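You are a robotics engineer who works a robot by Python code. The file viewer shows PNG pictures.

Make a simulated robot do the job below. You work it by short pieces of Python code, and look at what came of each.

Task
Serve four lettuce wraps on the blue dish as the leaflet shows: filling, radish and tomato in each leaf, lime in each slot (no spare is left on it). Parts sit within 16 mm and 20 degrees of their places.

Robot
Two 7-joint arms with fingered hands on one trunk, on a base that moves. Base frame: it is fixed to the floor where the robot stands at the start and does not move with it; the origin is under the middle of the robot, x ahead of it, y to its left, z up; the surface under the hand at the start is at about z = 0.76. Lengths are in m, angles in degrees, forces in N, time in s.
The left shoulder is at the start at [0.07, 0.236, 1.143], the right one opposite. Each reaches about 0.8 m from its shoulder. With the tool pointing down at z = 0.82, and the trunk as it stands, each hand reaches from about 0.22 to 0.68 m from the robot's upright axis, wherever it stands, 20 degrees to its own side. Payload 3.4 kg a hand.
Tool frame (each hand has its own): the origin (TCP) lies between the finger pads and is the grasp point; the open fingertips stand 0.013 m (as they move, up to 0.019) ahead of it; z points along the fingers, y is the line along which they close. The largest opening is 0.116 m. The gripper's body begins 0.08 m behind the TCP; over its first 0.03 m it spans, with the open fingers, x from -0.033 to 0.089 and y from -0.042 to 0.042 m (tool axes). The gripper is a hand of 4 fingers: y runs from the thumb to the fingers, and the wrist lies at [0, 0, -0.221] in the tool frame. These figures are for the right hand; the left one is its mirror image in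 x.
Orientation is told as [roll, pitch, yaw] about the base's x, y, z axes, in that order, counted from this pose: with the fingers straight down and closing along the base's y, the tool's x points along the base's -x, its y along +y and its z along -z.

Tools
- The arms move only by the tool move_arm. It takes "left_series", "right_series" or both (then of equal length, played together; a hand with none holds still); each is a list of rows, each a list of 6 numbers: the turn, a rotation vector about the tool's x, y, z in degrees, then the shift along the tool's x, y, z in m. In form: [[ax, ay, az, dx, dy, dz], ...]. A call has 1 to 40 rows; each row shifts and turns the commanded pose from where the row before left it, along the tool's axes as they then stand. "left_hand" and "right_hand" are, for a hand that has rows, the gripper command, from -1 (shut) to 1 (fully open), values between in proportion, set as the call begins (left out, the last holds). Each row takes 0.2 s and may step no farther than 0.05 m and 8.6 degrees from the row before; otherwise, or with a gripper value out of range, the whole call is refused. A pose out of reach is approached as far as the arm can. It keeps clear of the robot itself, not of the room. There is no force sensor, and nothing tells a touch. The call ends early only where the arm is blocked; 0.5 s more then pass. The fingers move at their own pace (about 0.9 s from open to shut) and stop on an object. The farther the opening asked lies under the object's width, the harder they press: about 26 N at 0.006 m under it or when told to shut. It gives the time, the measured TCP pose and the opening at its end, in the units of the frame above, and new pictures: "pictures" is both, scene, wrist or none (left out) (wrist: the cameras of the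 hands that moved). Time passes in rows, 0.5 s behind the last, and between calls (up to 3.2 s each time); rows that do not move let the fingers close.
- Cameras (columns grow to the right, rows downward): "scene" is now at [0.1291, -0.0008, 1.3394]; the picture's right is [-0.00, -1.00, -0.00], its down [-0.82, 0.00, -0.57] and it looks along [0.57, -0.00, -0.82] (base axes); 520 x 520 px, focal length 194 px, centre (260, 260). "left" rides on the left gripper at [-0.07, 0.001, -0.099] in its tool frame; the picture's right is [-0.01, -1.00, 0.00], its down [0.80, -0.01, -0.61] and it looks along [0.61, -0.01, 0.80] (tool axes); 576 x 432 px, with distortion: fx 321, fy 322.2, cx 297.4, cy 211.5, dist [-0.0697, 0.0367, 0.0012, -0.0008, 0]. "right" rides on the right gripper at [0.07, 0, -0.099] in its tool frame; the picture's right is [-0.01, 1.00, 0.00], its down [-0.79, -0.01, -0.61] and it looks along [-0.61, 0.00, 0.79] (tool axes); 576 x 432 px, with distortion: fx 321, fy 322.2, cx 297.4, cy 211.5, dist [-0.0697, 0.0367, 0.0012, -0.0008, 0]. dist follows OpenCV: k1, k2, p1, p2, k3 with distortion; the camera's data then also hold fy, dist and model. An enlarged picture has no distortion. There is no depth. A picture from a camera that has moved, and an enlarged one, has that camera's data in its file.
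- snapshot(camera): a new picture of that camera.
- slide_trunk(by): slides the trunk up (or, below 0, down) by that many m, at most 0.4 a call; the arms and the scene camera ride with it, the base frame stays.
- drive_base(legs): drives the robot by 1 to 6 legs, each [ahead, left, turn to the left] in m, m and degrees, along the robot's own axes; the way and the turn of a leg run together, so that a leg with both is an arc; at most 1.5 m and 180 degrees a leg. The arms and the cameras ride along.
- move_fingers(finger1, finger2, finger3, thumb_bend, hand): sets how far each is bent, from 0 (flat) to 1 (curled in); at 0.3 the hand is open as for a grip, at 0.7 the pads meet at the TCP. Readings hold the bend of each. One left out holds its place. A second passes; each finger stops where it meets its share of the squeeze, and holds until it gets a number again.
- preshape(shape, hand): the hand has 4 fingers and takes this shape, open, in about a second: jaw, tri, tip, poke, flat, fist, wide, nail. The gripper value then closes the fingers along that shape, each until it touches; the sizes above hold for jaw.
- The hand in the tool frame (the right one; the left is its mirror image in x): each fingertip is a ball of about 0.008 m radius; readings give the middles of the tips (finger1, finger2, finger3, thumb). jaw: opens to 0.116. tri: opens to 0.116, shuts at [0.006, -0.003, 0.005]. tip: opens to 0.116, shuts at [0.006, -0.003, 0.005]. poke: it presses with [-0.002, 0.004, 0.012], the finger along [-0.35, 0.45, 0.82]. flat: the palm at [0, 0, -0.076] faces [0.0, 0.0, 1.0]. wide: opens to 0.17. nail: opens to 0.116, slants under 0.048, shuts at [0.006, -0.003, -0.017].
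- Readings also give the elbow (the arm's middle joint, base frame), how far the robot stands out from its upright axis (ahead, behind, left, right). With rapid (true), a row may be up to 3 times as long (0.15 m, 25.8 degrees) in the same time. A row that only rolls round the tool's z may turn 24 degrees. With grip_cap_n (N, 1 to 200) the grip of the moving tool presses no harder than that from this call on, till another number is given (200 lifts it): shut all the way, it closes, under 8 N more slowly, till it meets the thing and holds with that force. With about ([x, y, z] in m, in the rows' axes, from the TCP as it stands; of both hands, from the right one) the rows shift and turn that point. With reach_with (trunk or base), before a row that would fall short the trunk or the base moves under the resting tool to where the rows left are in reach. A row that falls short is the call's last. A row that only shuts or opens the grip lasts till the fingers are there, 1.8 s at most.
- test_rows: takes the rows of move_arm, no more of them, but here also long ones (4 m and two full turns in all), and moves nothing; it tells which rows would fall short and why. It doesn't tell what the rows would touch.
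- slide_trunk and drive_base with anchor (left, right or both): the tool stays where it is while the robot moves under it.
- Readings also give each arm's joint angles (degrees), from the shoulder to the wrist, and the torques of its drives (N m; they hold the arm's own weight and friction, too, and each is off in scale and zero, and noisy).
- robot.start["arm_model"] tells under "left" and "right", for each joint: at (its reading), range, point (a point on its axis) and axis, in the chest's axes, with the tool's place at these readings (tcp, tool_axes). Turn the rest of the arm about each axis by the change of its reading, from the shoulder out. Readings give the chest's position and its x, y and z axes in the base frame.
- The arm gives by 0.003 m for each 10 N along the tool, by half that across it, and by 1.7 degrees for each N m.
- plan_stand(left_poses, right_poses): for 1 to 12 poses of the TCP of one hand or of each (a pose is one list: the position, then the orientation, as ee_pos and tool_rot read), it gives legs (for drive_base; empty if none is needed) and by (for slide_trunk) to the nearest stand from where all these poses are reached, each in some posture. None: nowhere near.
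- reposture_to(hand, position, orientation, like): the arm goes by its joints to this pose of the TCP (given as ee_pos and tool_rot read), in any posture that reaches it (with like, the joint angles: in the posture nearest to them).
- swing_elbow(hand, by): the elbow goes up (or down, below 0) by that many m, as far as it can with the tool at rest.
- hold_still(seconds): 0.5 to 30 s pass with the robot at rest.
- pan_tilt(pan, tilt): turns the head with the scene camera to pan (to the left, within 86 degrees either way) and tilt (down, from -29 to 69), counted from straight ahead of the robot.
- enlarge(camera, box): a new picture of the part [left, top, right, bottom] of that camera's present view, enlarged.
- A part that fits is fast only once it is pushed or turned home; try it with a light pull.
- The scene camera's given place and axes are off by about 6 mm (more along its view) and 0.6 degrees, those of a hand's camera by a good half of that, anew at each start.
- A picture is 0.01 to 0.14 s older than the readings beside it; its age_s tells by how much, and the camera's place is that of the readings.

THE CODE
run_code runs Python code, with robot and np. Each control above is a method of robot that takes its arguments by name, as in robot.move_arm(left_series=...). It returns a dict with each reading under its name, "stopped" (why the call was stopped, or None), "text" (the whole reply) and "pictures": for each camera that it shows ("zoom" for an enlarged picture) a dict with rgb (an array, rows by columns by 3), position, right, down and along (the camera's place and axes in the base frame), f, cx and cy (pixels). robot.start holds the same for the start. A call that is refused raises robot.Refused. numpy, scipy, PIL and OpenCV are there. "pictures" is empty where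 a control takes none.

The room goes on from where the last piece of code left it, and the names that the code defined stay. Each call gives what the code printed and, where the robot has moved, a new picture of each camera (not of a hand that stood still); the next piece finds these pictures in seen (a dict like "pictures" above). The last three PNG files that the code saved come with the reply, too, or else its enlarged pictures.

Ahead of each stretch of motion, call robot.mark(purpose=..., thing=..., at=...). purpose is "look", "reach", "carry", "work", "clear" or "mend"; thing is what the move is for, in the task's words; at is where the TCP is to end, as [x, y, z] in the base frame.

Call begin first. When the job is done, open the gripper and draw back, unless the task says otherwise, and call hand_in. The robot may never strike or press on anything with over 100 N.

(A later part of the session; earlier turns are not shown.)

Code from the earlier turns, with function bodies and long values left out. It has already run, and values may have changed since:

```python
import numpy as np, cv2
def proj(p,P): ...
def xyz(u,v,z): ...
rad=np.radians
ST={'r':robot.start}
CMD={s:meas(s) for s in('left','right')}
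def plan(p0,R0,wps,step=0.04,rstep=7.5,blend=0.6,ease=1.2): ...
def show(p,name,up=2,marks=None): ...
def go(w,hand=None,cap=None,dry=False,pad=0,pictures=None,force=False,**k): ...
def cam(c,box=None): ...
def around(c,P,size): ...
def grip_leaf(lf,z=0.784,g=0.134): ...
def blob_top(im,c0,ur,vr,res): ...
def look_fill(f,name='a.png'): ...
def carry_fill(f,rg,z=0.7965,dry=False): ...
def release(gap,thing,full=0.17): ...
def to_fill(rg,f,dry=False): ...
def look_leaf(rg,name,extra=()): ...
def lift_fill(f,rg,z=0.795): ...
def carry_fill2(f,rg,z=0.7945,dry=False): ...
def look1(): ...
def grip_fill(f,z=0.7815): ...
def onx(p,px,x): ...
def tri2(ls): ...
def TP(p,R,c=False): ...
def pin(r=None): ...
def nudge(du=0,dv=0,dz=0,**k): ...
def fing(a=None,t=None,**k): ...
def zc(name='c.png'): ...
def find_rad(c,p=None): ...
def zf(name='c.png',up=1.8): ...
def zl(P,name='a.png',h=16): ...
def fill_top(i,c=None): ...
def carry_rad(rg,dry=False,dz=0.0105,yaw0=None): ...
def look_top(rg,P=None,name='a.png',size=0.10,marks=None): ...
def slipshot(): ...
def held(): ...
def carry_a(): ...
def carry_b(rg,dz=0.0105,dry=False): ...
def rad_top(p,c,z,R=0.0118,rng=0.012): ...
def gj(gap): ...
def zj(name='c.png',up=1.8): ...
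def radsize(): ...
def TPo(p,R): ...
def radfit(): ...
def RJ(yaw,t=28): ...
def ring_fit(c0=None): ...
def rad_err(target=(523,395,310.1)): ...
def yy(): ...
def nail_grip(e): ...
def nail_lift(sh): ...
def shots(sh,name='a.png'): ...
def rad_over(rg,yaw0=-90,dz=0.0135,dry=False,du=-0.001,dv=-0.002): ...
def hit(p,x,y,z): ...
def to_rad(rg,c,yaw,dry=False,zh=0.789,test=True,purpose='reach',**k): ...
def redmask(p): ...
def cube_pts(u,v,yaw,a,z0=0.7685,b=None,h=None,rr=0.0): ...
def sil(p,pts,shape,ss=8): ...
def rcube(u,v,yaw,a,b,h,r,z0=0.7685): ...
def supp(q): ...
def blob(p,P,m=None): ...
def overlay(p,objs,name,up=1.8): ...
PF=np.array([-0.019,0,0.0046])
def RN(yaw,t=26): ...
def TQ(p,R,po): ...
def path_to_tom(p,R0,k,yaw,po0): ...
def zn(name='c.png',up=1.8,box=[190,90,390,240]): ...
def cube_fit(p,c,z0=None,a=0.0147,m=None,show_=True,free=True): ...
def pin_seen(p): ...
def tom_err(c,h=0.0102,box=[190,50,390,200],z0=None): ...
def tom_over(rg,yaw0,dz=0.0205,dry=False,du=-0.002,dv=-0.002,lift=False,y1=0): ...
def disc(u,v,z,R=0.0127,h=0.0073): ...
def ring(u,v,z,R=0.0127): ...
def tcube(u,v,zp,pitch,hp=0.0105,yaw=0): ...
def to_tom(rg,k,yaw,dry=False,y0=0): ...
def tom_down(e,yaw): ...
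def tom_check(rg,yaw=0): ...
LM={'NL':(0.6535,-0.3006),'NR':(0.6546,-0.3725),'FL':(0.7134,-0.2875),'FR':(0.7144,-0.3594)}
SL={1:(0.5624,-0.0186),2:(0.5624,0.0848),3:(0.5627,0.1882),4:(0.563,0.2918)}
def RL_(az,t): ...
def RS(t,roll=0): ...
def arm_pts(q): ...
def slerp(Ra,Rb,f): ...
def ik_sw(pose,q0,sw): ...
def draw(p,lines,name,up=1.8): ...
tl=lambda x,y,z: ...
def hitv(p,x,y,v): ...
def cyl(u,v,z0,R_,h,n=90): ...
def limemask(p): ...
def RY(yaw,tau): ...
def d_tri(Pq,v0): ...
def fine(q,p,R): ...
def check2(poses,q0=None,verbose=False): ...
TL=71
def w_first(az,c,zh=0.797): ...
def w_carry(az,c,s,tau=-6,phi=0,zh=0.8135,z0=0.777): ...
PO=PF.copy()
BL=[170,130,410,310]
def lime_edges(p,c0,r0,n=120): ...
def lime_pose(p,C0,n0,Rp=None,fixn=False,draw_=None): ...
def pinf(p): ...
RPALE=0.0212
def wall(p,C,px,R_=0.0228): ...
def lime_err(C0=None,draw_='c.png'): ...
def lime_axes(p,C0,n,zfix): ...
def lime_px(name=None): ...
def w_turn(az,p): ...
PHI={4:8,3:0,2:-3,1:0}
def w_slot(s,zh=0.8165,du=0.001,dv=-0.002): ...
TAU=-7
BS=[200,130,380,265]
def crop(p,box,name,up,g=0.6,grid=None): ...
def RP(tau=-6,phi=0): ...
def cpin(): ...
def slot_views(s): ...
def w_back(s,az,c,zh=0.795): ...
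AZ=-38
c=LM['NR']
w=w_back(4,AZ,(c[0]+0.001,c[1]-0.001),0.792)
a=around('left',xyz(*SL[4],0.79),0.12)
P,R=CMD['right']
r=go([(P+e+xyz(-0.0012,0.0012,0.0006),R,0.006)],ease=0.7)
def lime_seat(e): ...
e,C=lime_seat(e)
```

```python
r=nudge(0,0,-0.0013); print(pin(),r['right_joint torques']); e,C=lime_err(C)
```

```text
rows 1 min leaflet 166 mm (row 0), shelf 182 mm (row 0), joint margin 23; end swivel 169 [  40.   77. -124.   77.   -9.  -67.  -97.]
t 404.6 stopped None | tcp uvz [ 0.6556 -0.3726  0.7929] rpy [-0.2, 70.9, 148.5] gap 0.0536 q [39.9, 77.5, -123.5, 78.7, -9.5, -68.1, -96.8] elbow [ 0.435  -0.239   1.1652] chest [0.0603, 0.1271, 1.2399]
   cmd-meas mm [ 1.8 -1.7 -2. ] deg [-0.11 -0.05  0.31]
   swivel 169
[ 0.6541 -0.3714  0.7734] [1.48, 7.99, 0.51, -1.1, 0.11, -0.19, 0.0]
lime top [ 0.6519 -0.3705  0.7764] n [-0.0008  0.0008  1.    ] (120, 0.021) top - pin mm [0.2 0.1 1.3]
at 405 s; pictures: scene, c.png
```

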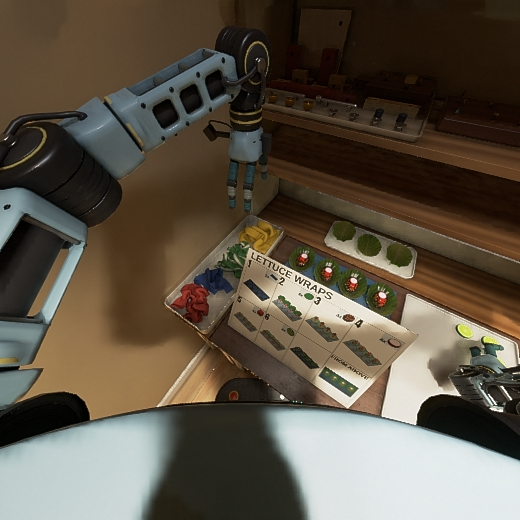

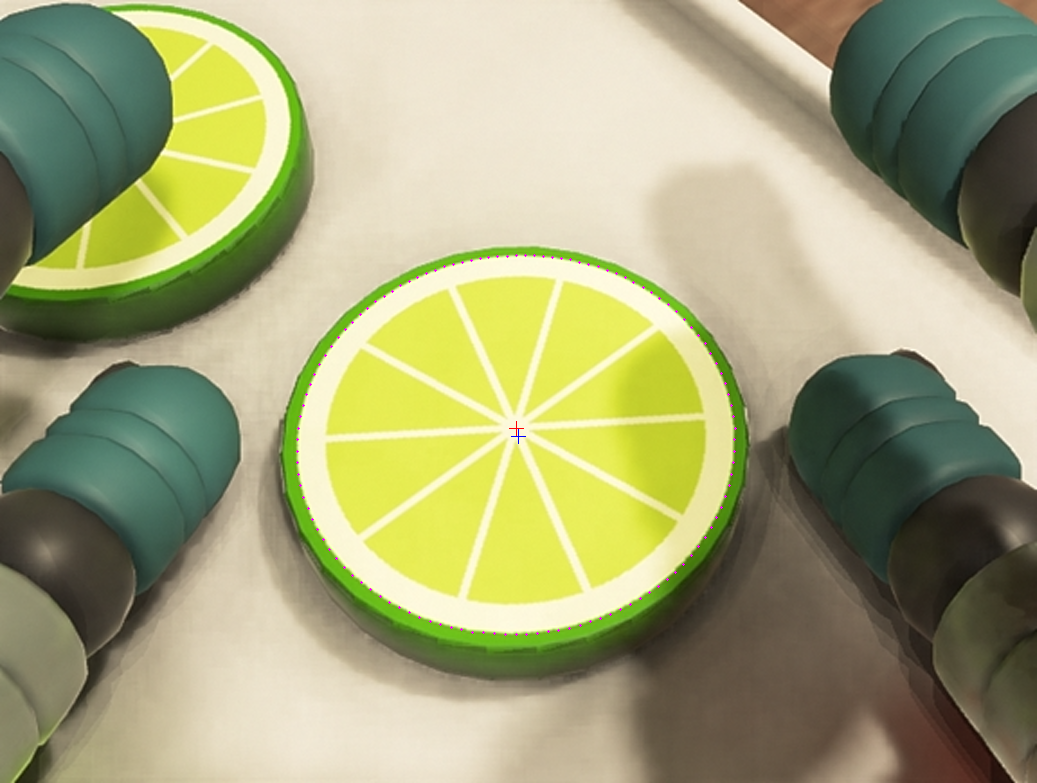

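```python
r=go([CMD['right']],hand=gj(0.0465),cap=200,ease=0.01); print(pin(),r['right_fingertips'],r['right_joint torques']); p0=lime_px('c.png')
```

```text
rows 1 min leaflet 166 mm (row 0), shelf 182 mm (row 0), joint margin 23; end swivel 169 [  40.   77. -124.   77.   -9.  -67.  -97.]
t 405.7 stopped None | tcp uvz [ 0.656  -0.3723  0.7928] rpy [-0.2, 70.9, 148.5] gap 0.0458 q [39.8, 77.4, -123.4, 78.5, -9.5, -68.0, -96.8] elbow [ 0.435  -0.239   1.1652] chest [0.0596, 0.1294, 1.2405]
   cmd-meas mm [ 1.4 -2.  -1.9] deg [-0.11 -0.05  0.31]
   swivel 169
[ 0.6546 -0.3711  0.7733] [[0.0195, 0.0291, 0.0039], [-0.019, 0.0311, 0.0053], [-0.0194, -0.032, 0.005], [0.0177, -0.0313, 0.0046]] [1.55, 8.22, 0.3, -0.27, 0.14, -0.01, -0.08]
t 405.7 ellipse c (286.5,247.1) axes 210.9 239.1 ang 84.6 hub (286.5,237.7) n120
at 406 s; pictures: scene, right, c.png
```

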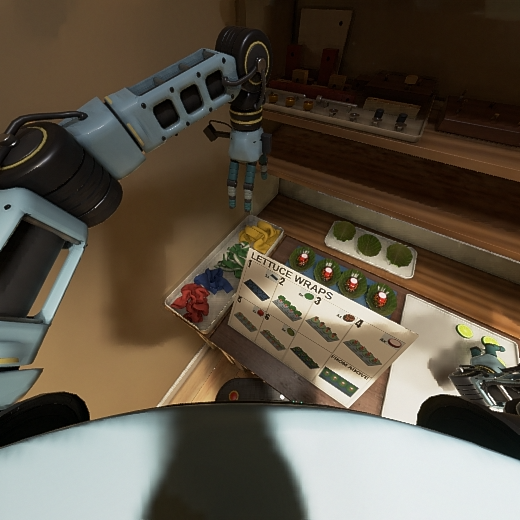

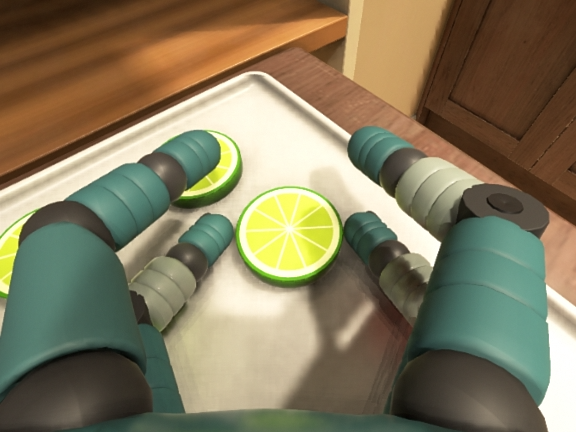

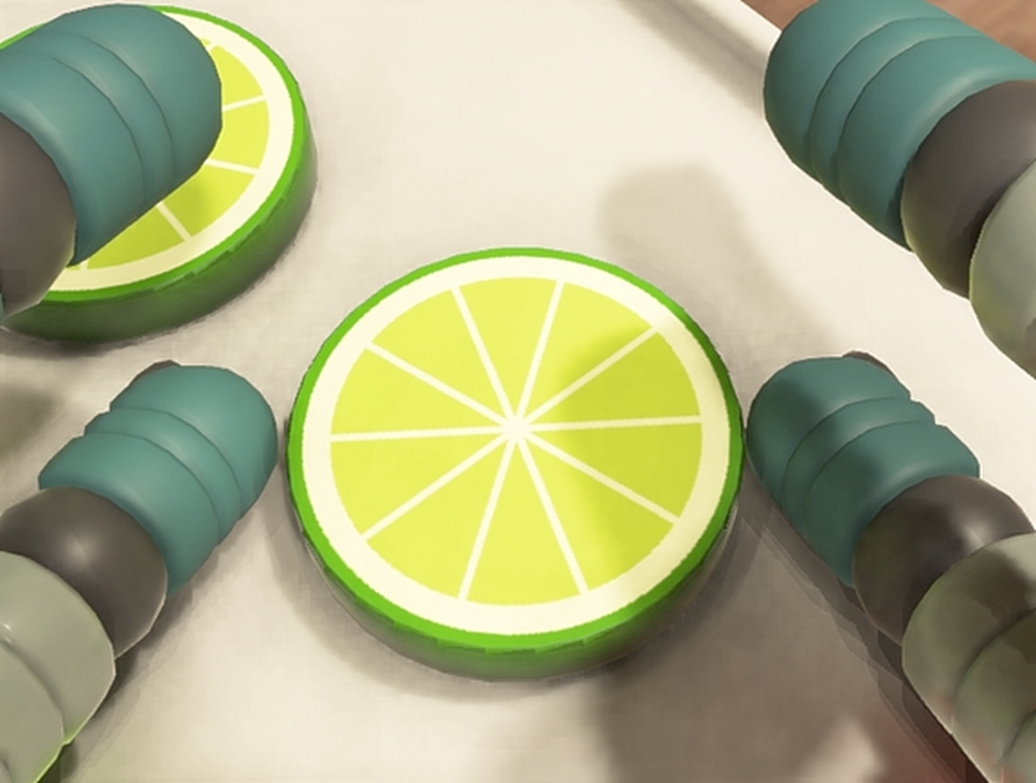

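```python
def lime_lift(s):
    robot.mark(purpose='carry',thing='lime slice into a slot',at=list(TP((SL[s][0]+0.003,SL[s][1],0.802),RP(TAU,PHI[s]))[0]))
    P,R=CMD['right']
    r=go([(P+xyz(0,0,0.0003),R,0.00012),(P+xyz(0,0,0.005),R,0.004),(P+xyz(0,0,0.018),R,0.008)],hand=gj(0.038),cap=4,ease=0.3,blend=0.1); print(pin(),r['right_fingertips']); return lime_px('c.png')
p1=lime_lift(3)
```

```text
rows 6 min leaflet 164 mm (row 0), shelf 166 mm (row 5), joint margin 23; end swivel 166 [  42.   81. -123.   81.  -11.  -67.  -99.]
t 407.7 stopped None | tcp uvz [ 0.6554 -0.3708  0.8095] rpy [-0.4, 70.8, 148.5] gap 0.0387 q [41.7, 81.7, -122.5, 83.4, -11.0, -68.5, -99.5] elbow [ 0.4316 -0.2463  1.1808] chest [0.0624, 0.1264, 1.2402]
   cmd-meas mm [ 2.  -3.5 -0.6] deg [-0.22 -0.1   0.12]
   swivel 165
[ 0.6539 -0.3696  0.79  ] [[0.0197, 0.0271, 0.0052], [-0.0193, 0.0278, 0.0051], [-0.0197, -0.0296, 0.0049], [0.0176, -0.0273, 0.004]]
t 407.7 ellipse c (286.0,246.1) axes 209.5 236.7 ang 84.5 hub (284.7,236.8) n117
at 408 s; pictures: scene, right, c.png
```

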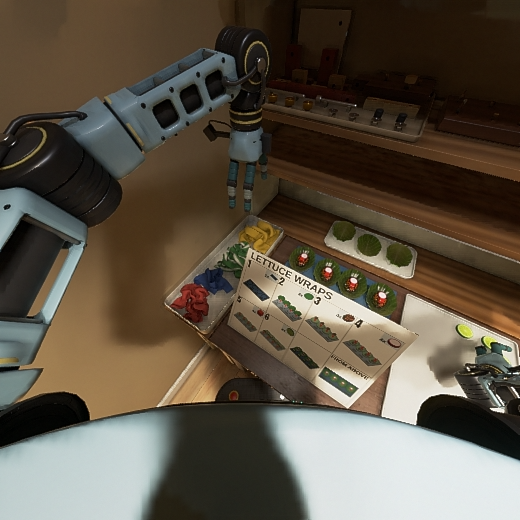

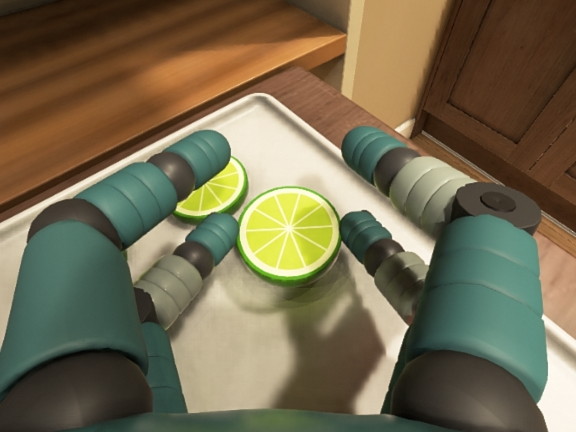

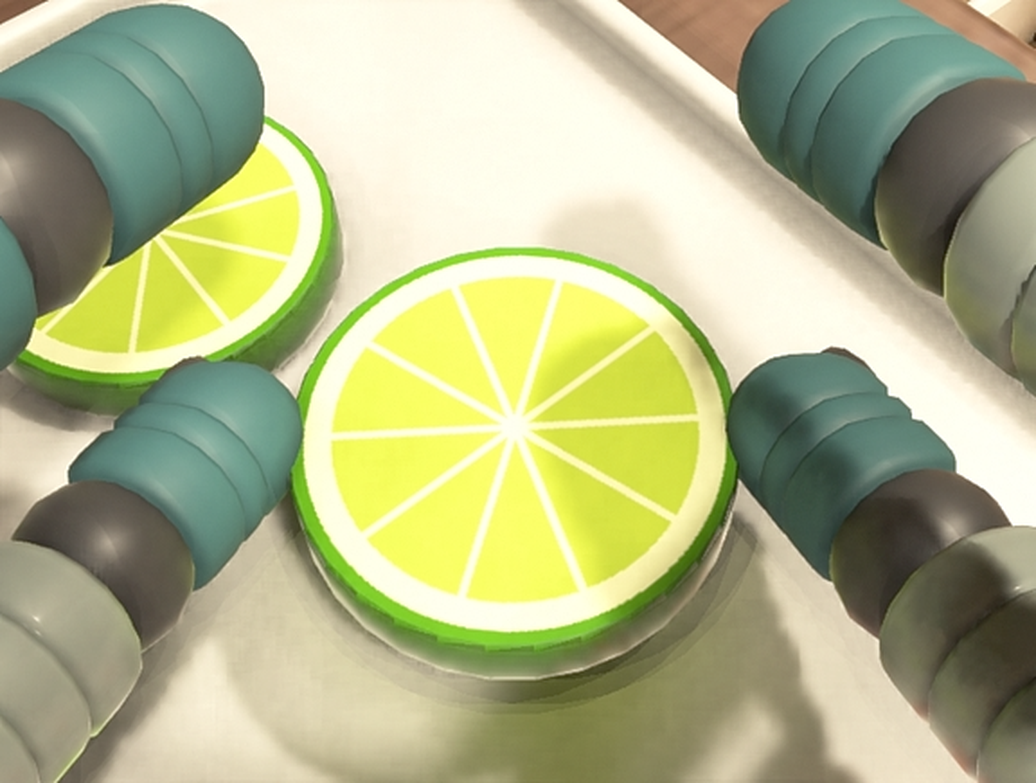

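```python
def w_turn(az,p):
    R0=RY(az+180,TL); R1=RY(0,0); f=lambda x: slerp(R0,R1,x); a=np.array([p[0],p[1]]); b=np.array([0.59,-0.145]); m=lambda x: a+(b-a)*x
    return [(*TP((*m(0.02),0.812),f(0.04)),0.02),TP((*m(0.22),0.828),f(0.25)),TP((*m(0.75),0.825),f(0.8)),TP((*b,0.823),f(0.97))]
w=w_turn(AZ,cpin()); check2(plan(*CMD['right'],w,rstep=8.2,blend=0.45))
r=go(w,rstep=8.2,blend=0.45); print(pin(),r['right_fingertips']); p4=lime_px('c.png')
w=w_slot(3); check2(plan(*CMD['right'],w,blend=0.45,ease=1.5))
```

```text
rows 20 leaflet 104(r8) brace 178(r7) floor 26(r0) shelf 46 margin 25 maxdq 6 [  65.  100. -105.  110.   77.  -54.  -46.] sw 117
rows 20 min leaflet 118 mm (row 8), shelf 65 mm (row 15), joint margin 25; end swivel 117 [  65.  100. -105.  110.   77.  -54.  -46.]
t 412.3 stopped None | tcp uvz [ 0.571  -0.1424  0.828 ] rpy [-2.4, 1.2, 10.1] gap 0.0388 q [65.4, 100.4, -105.1, 110.4, 77.7, -54.2, -46.3] elbow [ 0.3897 -0.2832  1.2429] chest [0.0623, 0.1267, 1.2404]
   cmd-meas mm [ 0.1 -3.5 -0.1] deg [-0.08 -0.26  0.46]
   swivel 117
[ 0.5899 -0.1416  0.823 ] [[0.0197, 0.0271, 0.0052], [-0.0194, 0.027, 0.0049], [-0.0188, -0.0273, 0.005], [0.0176, -0.0273, 0.004]]
t 412.3 ellipse c (285.6,246.6) axes 213.7 232.6 ang 82.1 hub (285.2,237.1) n97
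rows 12 leaflet 17(r11) brace 26(r5) floor 123(r11) shelf 69 margin 28 maxdq 8 [  69.   48. -101.  105.   60.  -69.    9.] sw 93
at 412 s; pictures: scene, right, c.png
```

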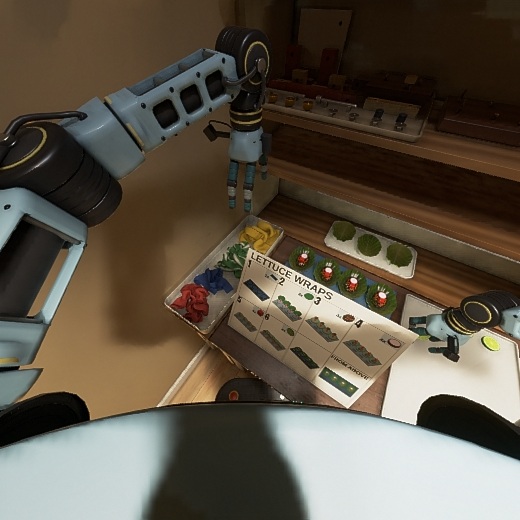

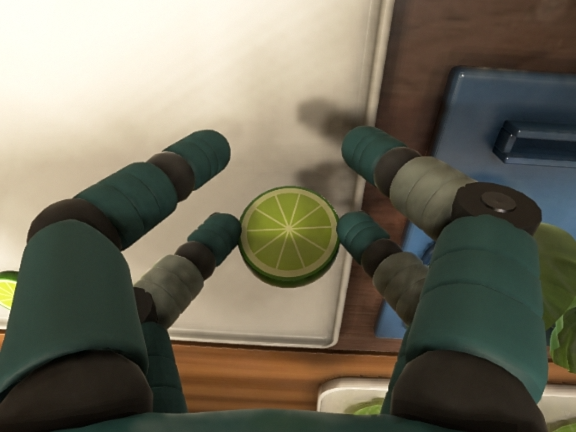

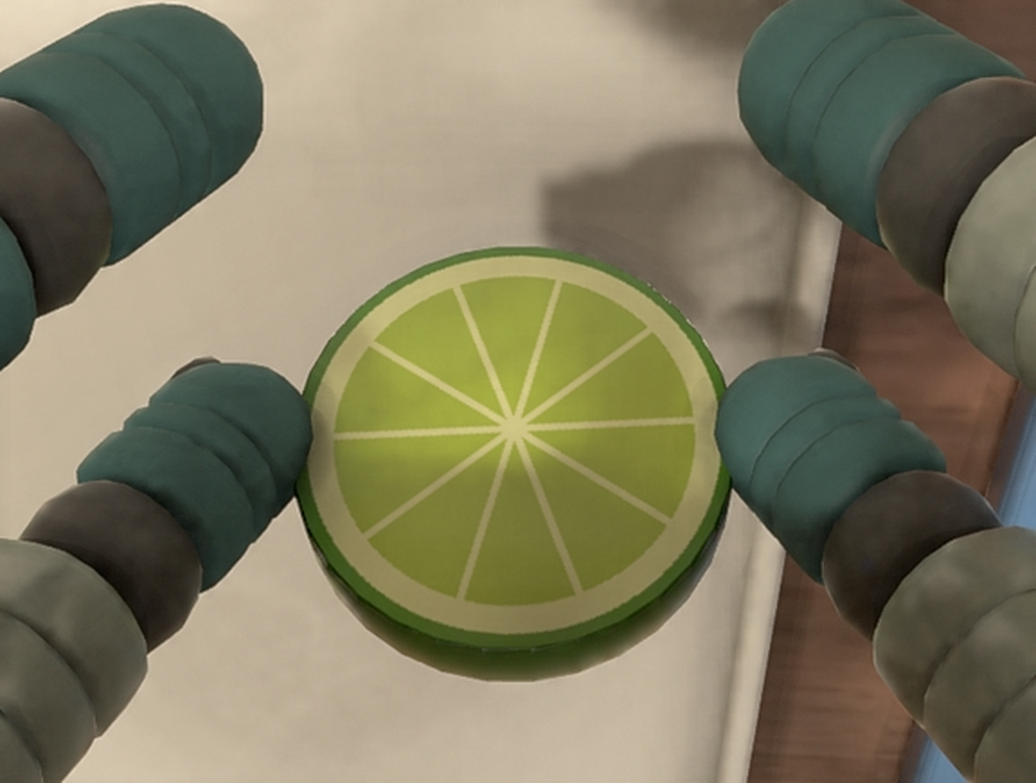

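```python
w=w_slot(3,zh=0.8135,du=0.002,dv=-0.002)
r=go(w,blend=0.45,ease=1.5); print(pin(),cpin()); pL2,ph=slot_views(3); print(pL2['f'],np.linalg.norm(pL2['position']-xyz(*SL[3],0.785)))
```

```text
rows 12 min leaflet 26 mm (row 11), shelf 87 mm (row 0), joint margin 28; end swivel 93 [  68.   47. -101.  104.   60.  -69.    8.]
t 415.3 stopped None | tcp uvz [0.547  0.1904 0.8176] rpy [0.0, -6.7, 6.7] gap 0.0391 q [67.7, 47.7, -100.0, 104.3, 60.2, -69.6, 8.1] elbow [ 0.5159 -0.0924  1.1568] chest [0.0603, 0.1291, 1.2401]
   cmd-meas mm [-1.7 -4.2 -1.8] deg [ 0.04 -0.3   0.3 ]
   swivel 92
[0.5664 0.1903 0.8152] [0.5647 0.1862 0.8135]
3843.6 0.5611005271893026
at 415 s; pictures: scene, right, a.png, b.png
```

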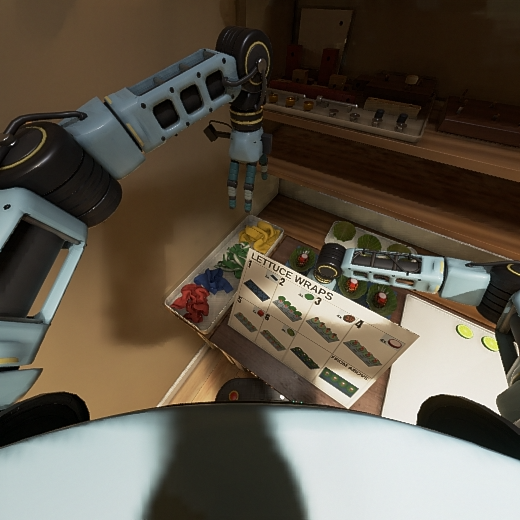

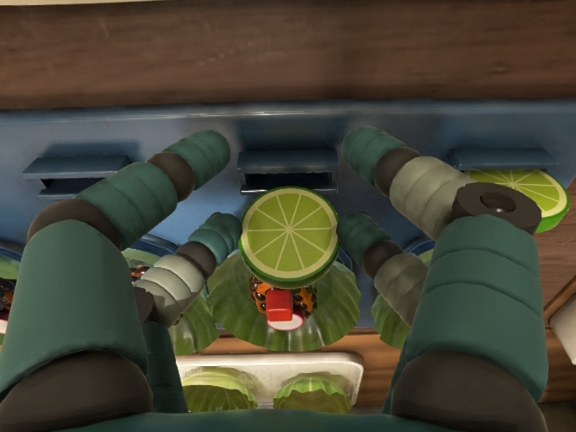

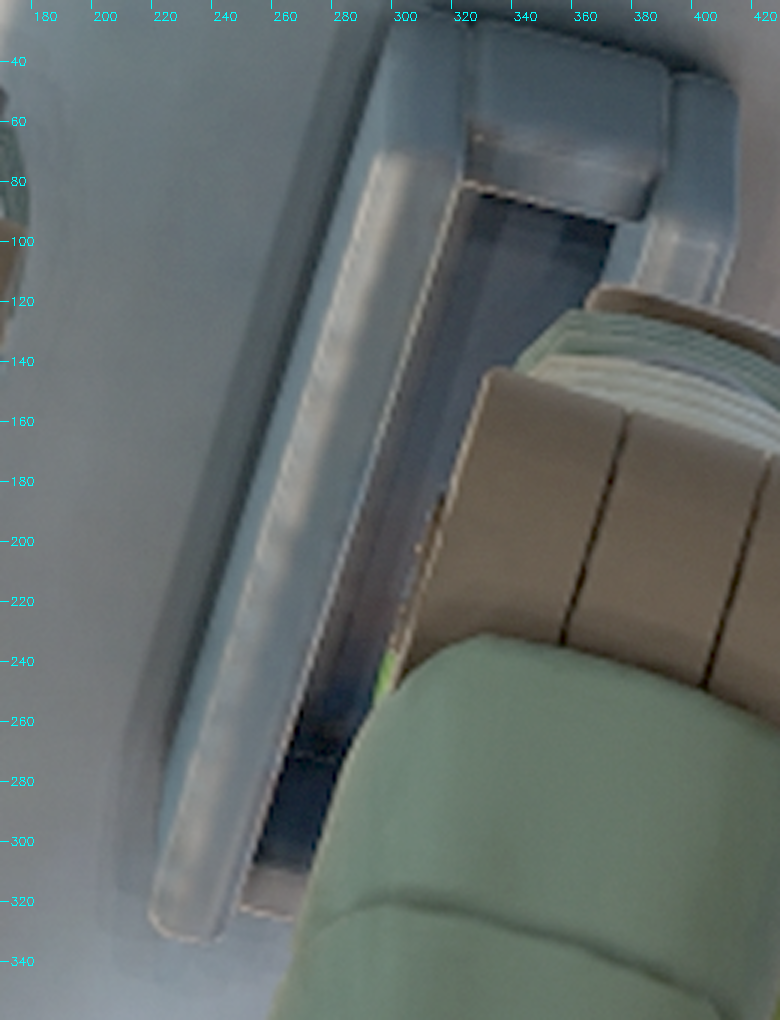

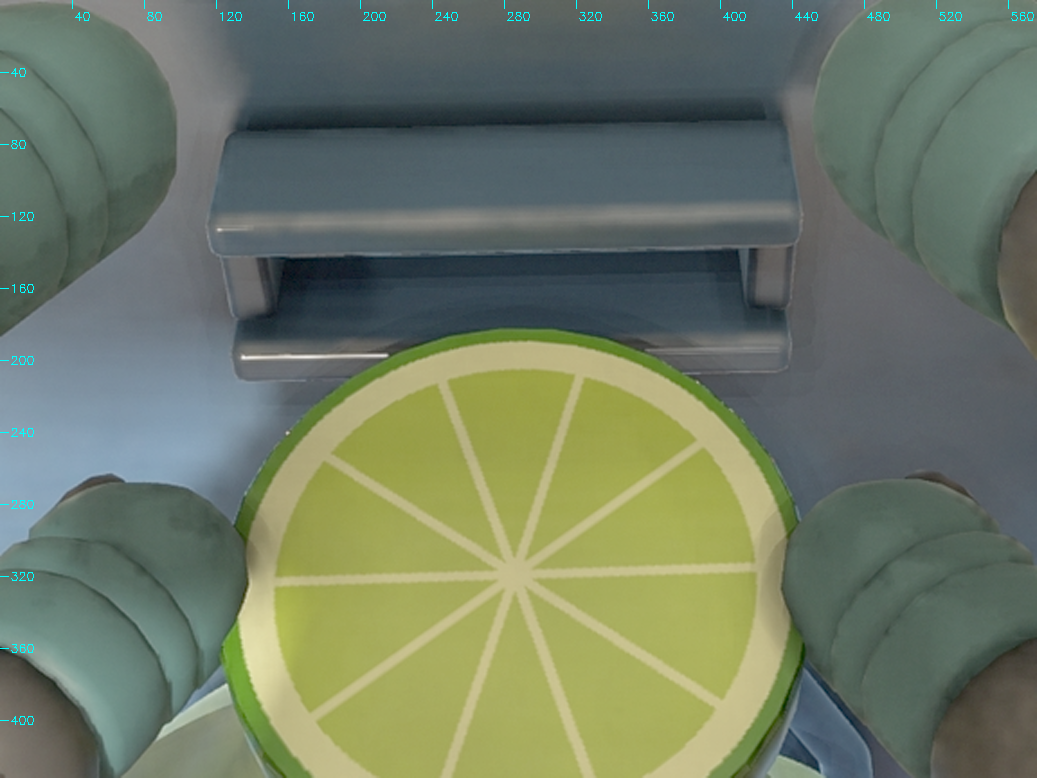

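```python
q=cpin()+[-0.0007,0,-0.0048]; Rp=RP(TAU,PHI[3])
r=go([(*TP(q,Rp),0.003)],ease=0.6); print(pin(),cpin()); pL2,ph=slot_views(3)
```

```text
rows 3 min leaflet 24 mm (row 2), shelf 129 mm (row 0), joint margin 40; end swivel 93 [  67.   48. -100.  104.   59.  -69.    8.]
t 416.4 stopped None | tcp uvz [0.5467 0.1894 0.8124] rpy [0.1, -6.8, 6.7] gap 0.0391 q [67.2, 47.5, -100.2, 103.9, 59.7, -69.1, 8.3] elbow [ 0.5175 -0.0914  1.1555] chest [0.06, 0.1289, 1.2401]
   cmd-meas mm [-2.1 -3.2 -1.4] deg [-0.07 -0.21  0.29]
   swivel 93
[0.5661 0.1893 0.8101] [0.564  0.1862 0.8087]
at 416 s; pictures: scene, right, a.png, b.png
```

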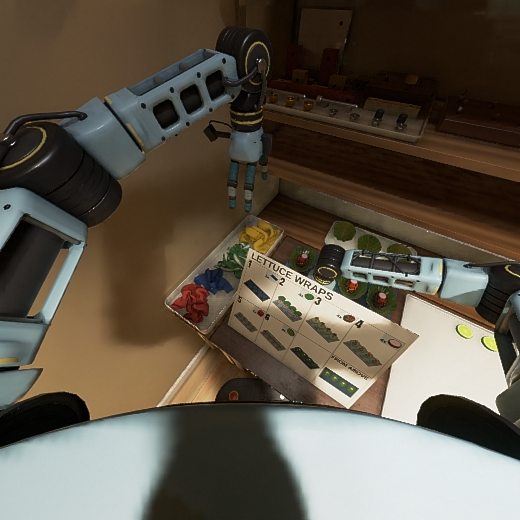

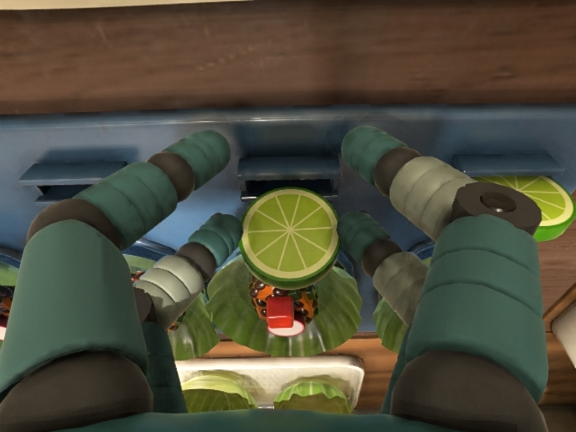

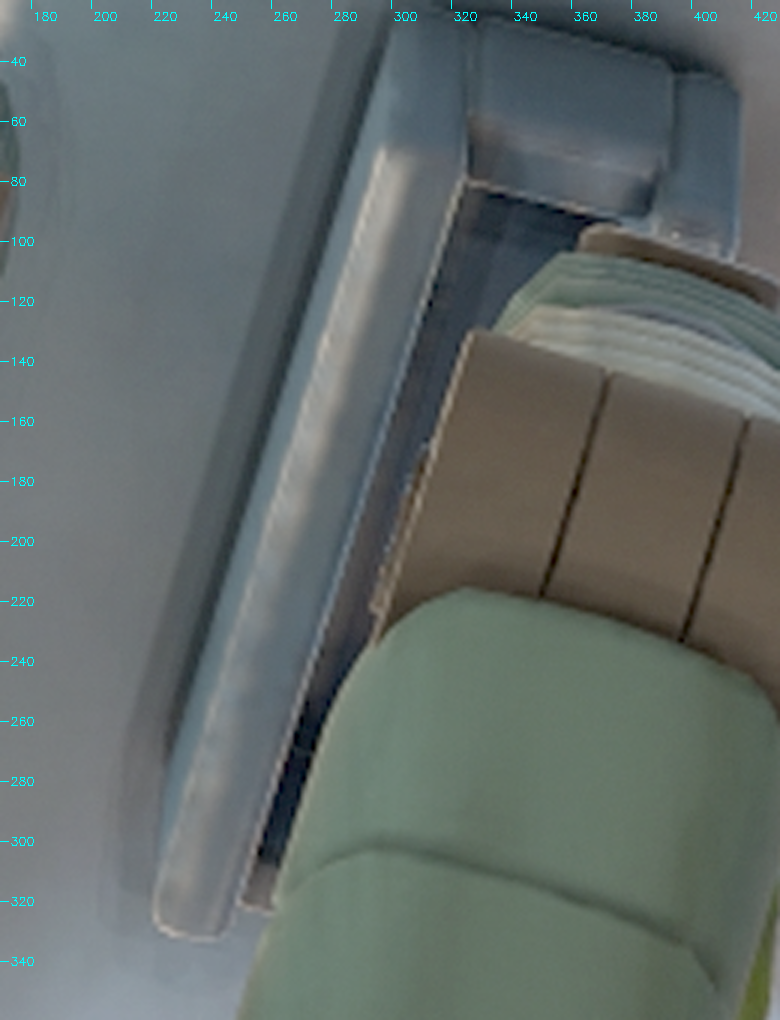

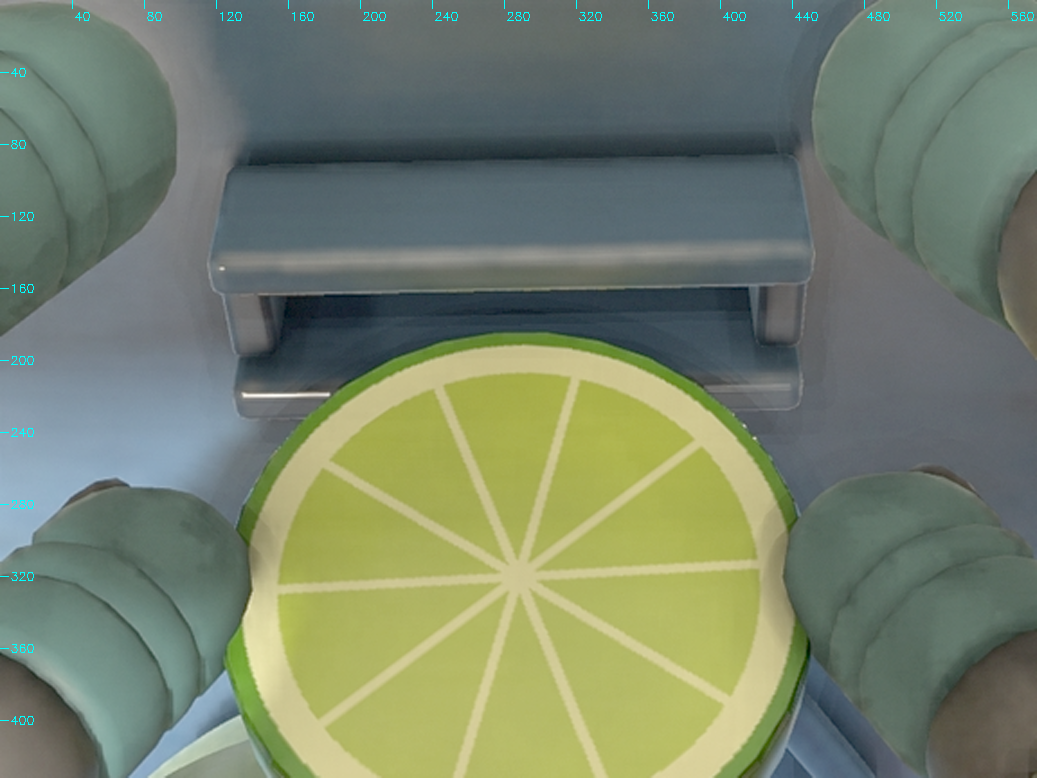

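```python
import inspect
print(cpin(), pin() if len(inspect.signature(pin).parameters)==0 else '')
print(LM, SL, PHI, TAU, TL)
```

```text
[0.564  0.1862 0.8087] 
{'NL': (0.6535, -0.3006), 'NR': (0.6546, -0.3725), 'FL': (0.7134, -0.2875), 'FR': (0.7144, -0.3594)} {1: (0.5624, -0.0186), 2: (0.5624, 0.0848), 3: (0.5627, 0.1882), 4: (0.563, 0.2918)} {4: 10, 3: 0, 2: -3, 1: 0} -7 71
at 416 s; pictures: none, as the robot has not moved
```

```python
robot.mark(purpose='carry',thing='lime slice into a slot',at=list(TP((SL[3][0],SL[3][1]-0.002,0.800),RP(TAU,0))[0]))
r=nudge(-0.0012,0,0); print(pin()); slot_views(3);
```

```text
rows 1 min leaflet 23 mm (row 0), shelf 130 mm (row 0), joint margin 40; end swivel 93 [  67.   48. -100.  104.   59.  -69.    8.]
t 417.0 stopped None | tcp uvz [0.5441 0.1897 0.8126] rpy [0.1, -6.9, 6.7] gap 0.0391 q [67.1, 47.6, -100.2, 104.3, 59.4, -69.2, 8.6] elbow [ 0.5175 -0.0914  1.1555] chest [0.0601, 0.129, 1.2401]
   cmd-meas mm [-0.7 -3.5 -1.6] deg [-0.09 -0.11  0.29]
   swivel 92
[0.5635 0.1896 0.8103]
at 417 s; pictures: scene, a.png, b.png
```

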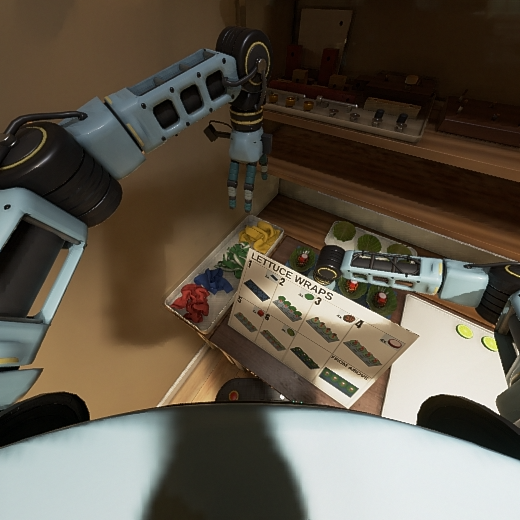

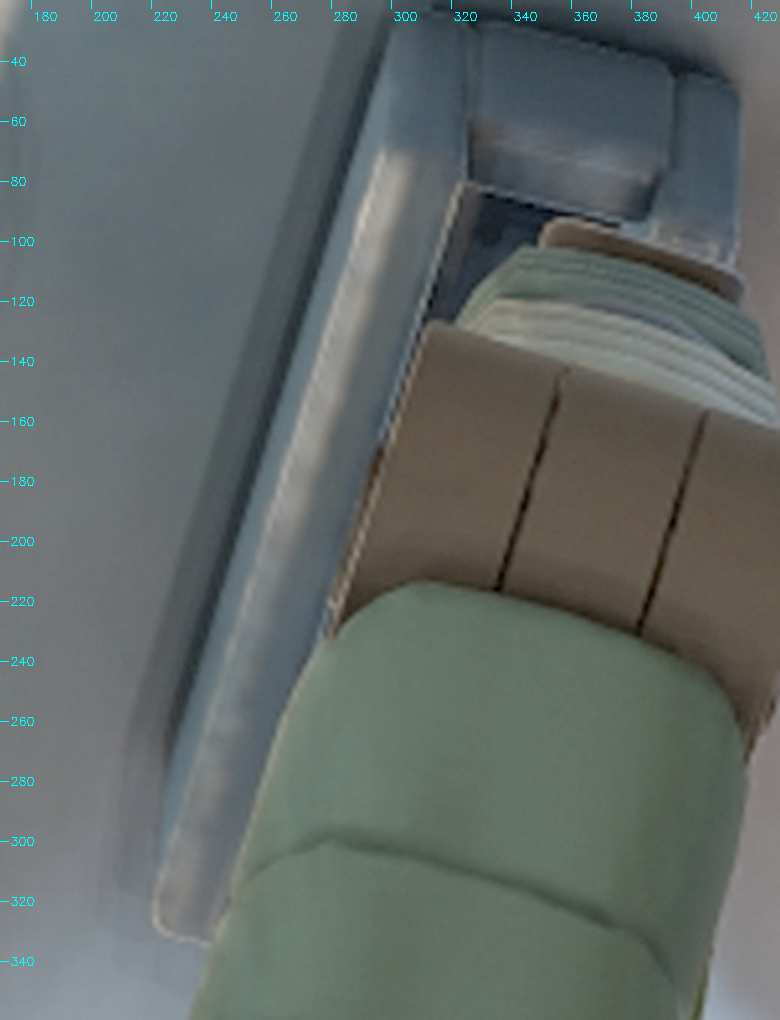

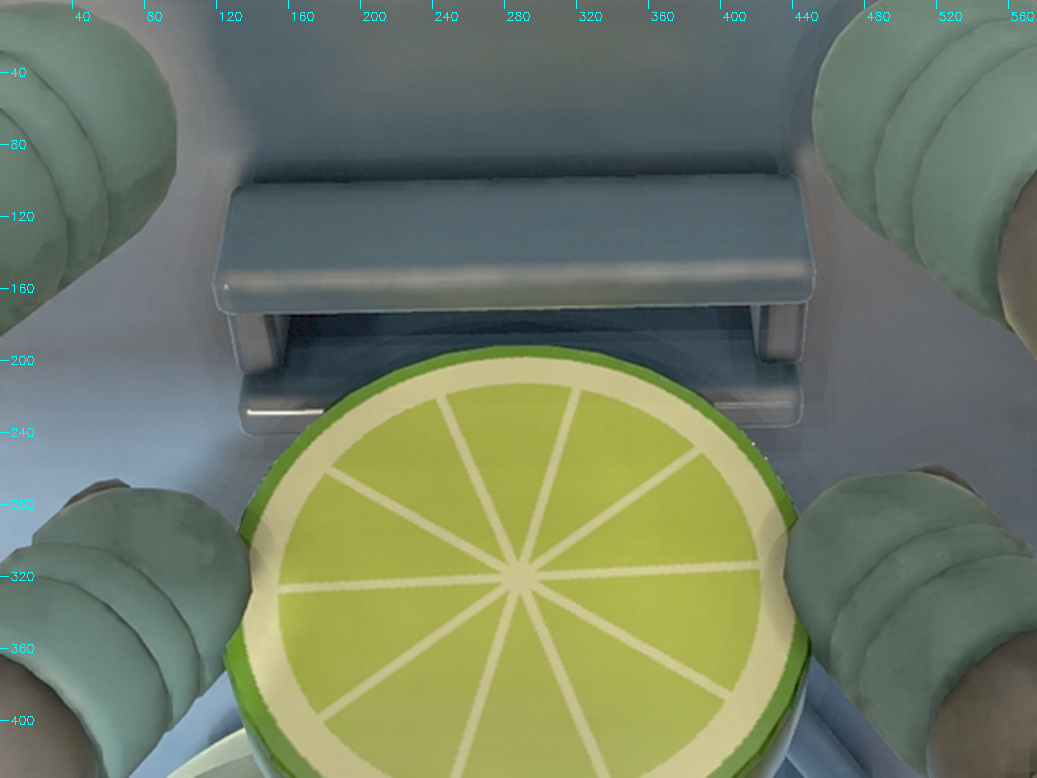

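```python
P,R=CMD['right']
r=go([(P+xyz(0.0010,0,-0.0005),R,0.001),(P+xyz(0.0011,0,-0.003),R,0.0015)],ease=0.3,blend=0.1); print(pin(),r['right_joint torques']); slot_views(3);
```

```text
rows 4 min leaflet 24 mm (row 0), shelf 130 mm (row 3), joint margin 40; end swivel 93 [  67.   47. -100.  103.   59.  -68.    8.]
t 418.3 stopped None | tcp uvz [0.5458 0.1887 0.8106] rpy [0.1, -7.0, 6.6] gap 0.0391 q [68.3, 47.2, -101.9, 104.0, 59.9, -68.4, 9.2] elbow [ 0.5185 -0.0906  1.1583] chest [0.06, 0.1284, 1.2399]
   cmd-meas mm [-1.3 -2.5 -2.6] deg [-0.1  -0.01  0.39]
   swivel 94
[0.5652 0.1886 0.8083] [5.96, 0.42, 2.97, 0.36, 0.1, 0.08, -0.07]
at 418 s; pictures: scene, a.png, b.png
```

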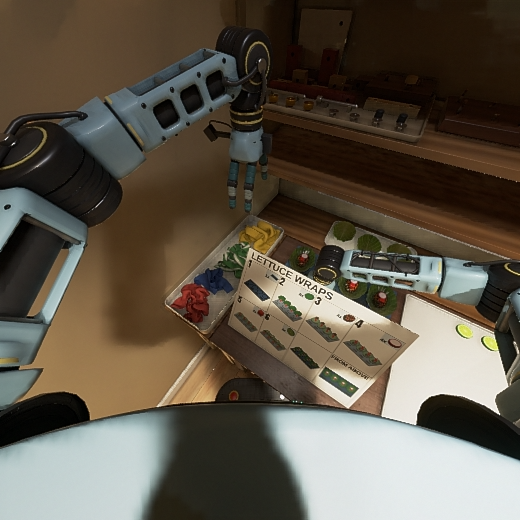

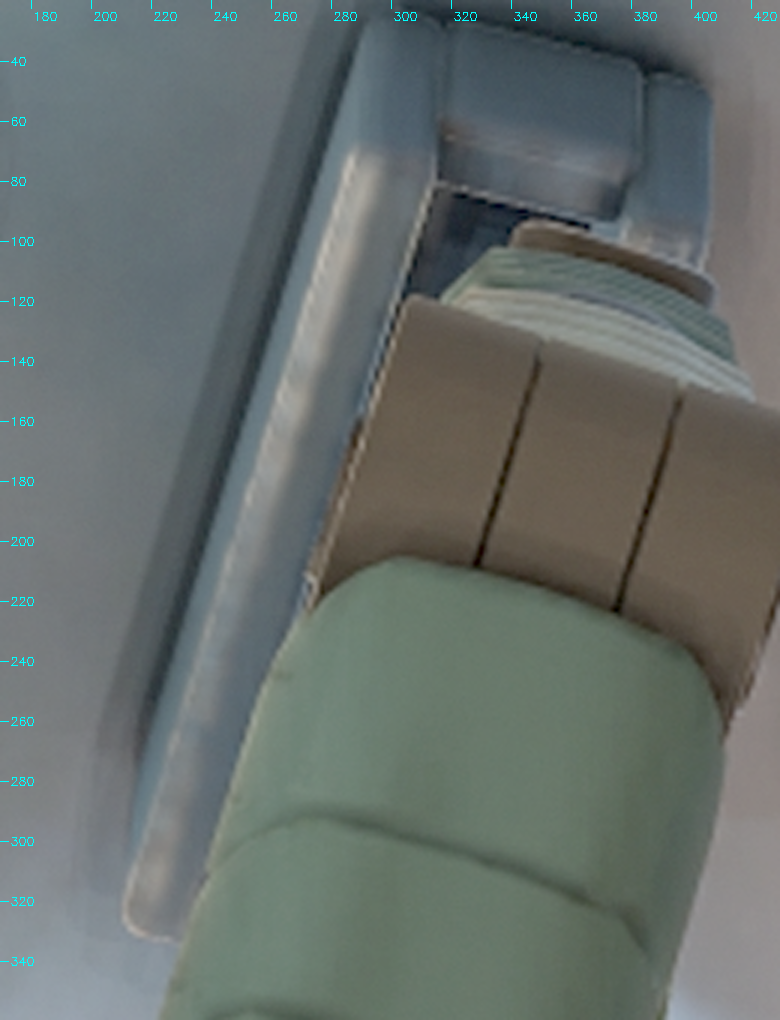

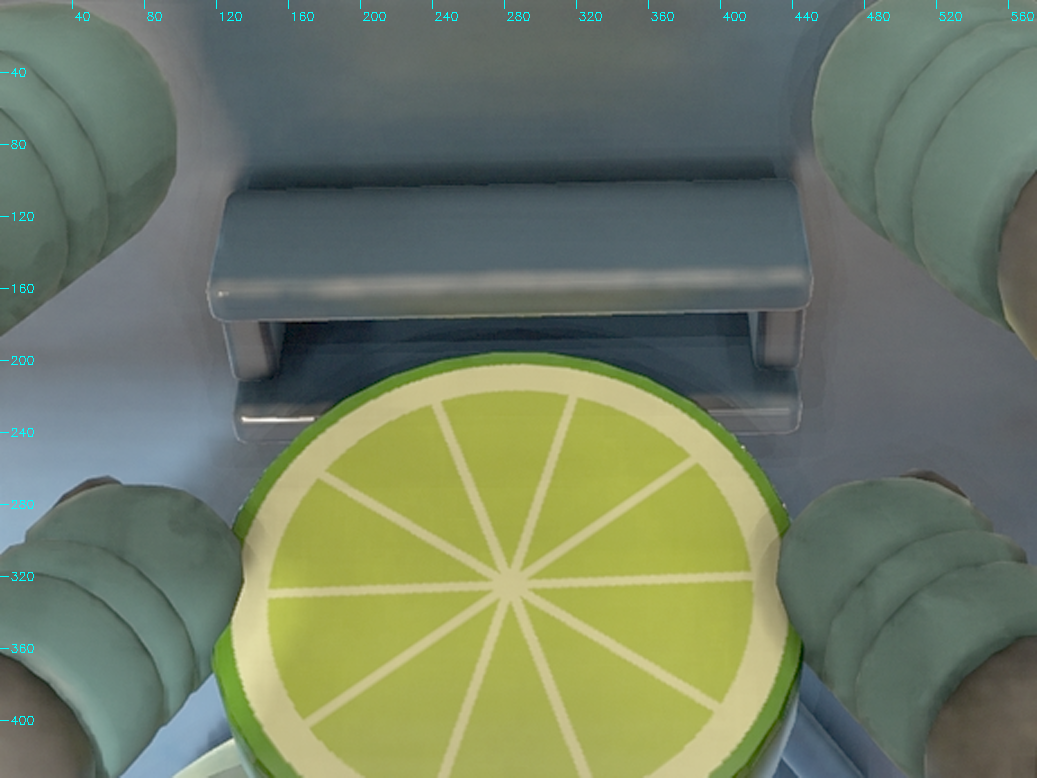

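```python
P,R=CMD['right']
r=go([(P+xyz(-0.0003,0,-0.007),R,0.002)],ease=0.3,blend=0.1); print(pin(),r['right_joint torques']); slot_views(3);
```

```text
rows 4 min leaflet 23 mm (row 3), shelf 129 mm (row 0), joint margin 41; end swivel 94 [  67.   47. -102.  102.   59.  -67.    8.]
t 419.9 stopped None | tcp uvz [0.5451 0.1882 0.8015] rpy [0.2, -6.8, 6.8] gap 0.0373 q [67.4, 46.7, -102.2, 102.7, 59.3, -67.3, 8.9] elbow [ 0.5143 -0.0869  1.1534] chest [0.0609, 0.1289, 1.2405]
   cmd-meas mm [-0.9 -2.  -0.5] deg [-0.17 -0.22  0.18]
   swivel 94
[0.5645 0.1881 0.7992] [7.06, 0.5, 4.32, 1.06, -0.05, 0.02, -0.06]
at 420 s; pictures: scene, right, a.png, b.png
```

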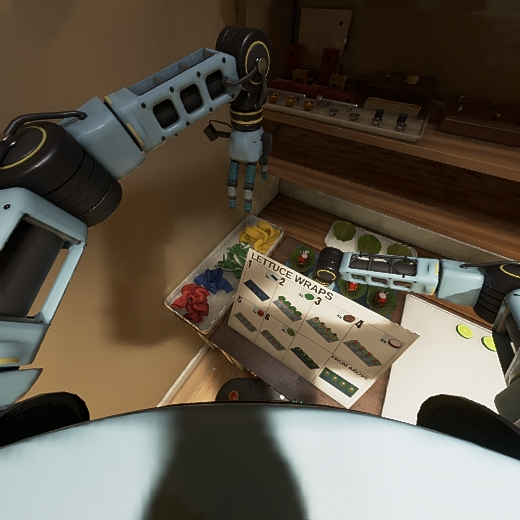

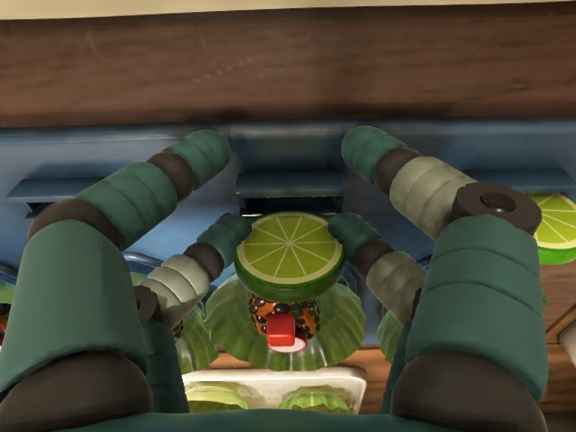

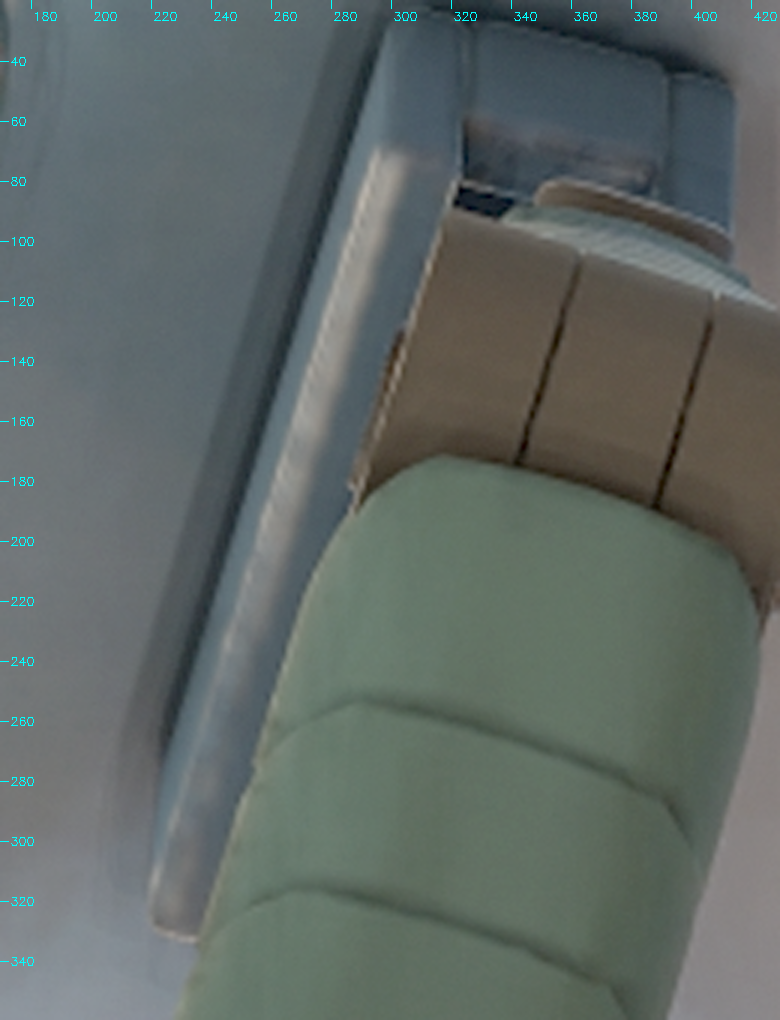

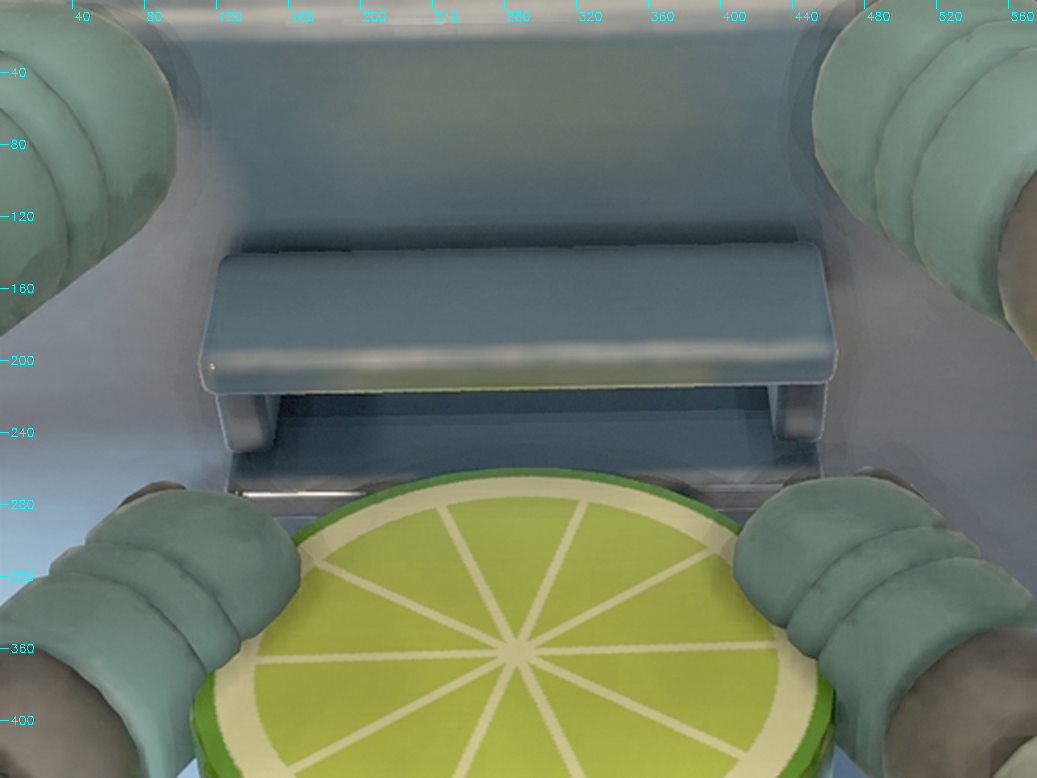

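```python
print(BL,BS,RPALE,PF,PO)
r=ST['r']; print(r['right_fingertips'], r['right_finger bends'] if 'right_finger bends' in r else [k for k in r])
p=cam('right',[200,170,380,340]); show(dict(p,rgb=(255*(p['rgb']/255.)**0.7).astype(np.uint8)),'c.png',1.8)
pl=cam('left'); q=proj(pl,xyz(*SL[3],0.80))[0]; pL2=cam('left',[int(q[0]-48),int(q[1]-36),int(q[0]+48),int(q[1]+36)]); crop(pL2,[0,0,576,432],'a.png',1.8,0.55,40)
```

```text
[170, 130, 410, 310] [200, 130, 380, 265] 0.0212 [-0.019   0.      0.0046] [-0.019   0.      0.0046]
[[0.0197, 0.0271, 0.0052], [-0.0186, 0.0227, 0.004], [-0.0191, -0.0233, 0.0038], [0.0176, -0.0273, 0.004]] ['stopped', 'text', 'time_s', 'left_ee_pos', 'left_tool_rot', 'left_finger_gap', 'left_shape', 'left_bend', 'left_fingertips', 'left_joint angles', 'left_joint torques', 'left_elbow', 'right_ee_pos', 'right_tool_rot', 'right_finger_gap', 'right_shape', 'right_bend', 'right_fingertips', 'right_joint angles', 'right_joint torques', 'right_elbow', "right joints allow a turn about the tool's z of", 'trunk travel left (down, up)', 'robot x, y, heading', 'stands out', 'chest position', 'chest axes', 'head pan, tilt', 'pictures']
at 420 s; pictures: c.png, a.png
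```

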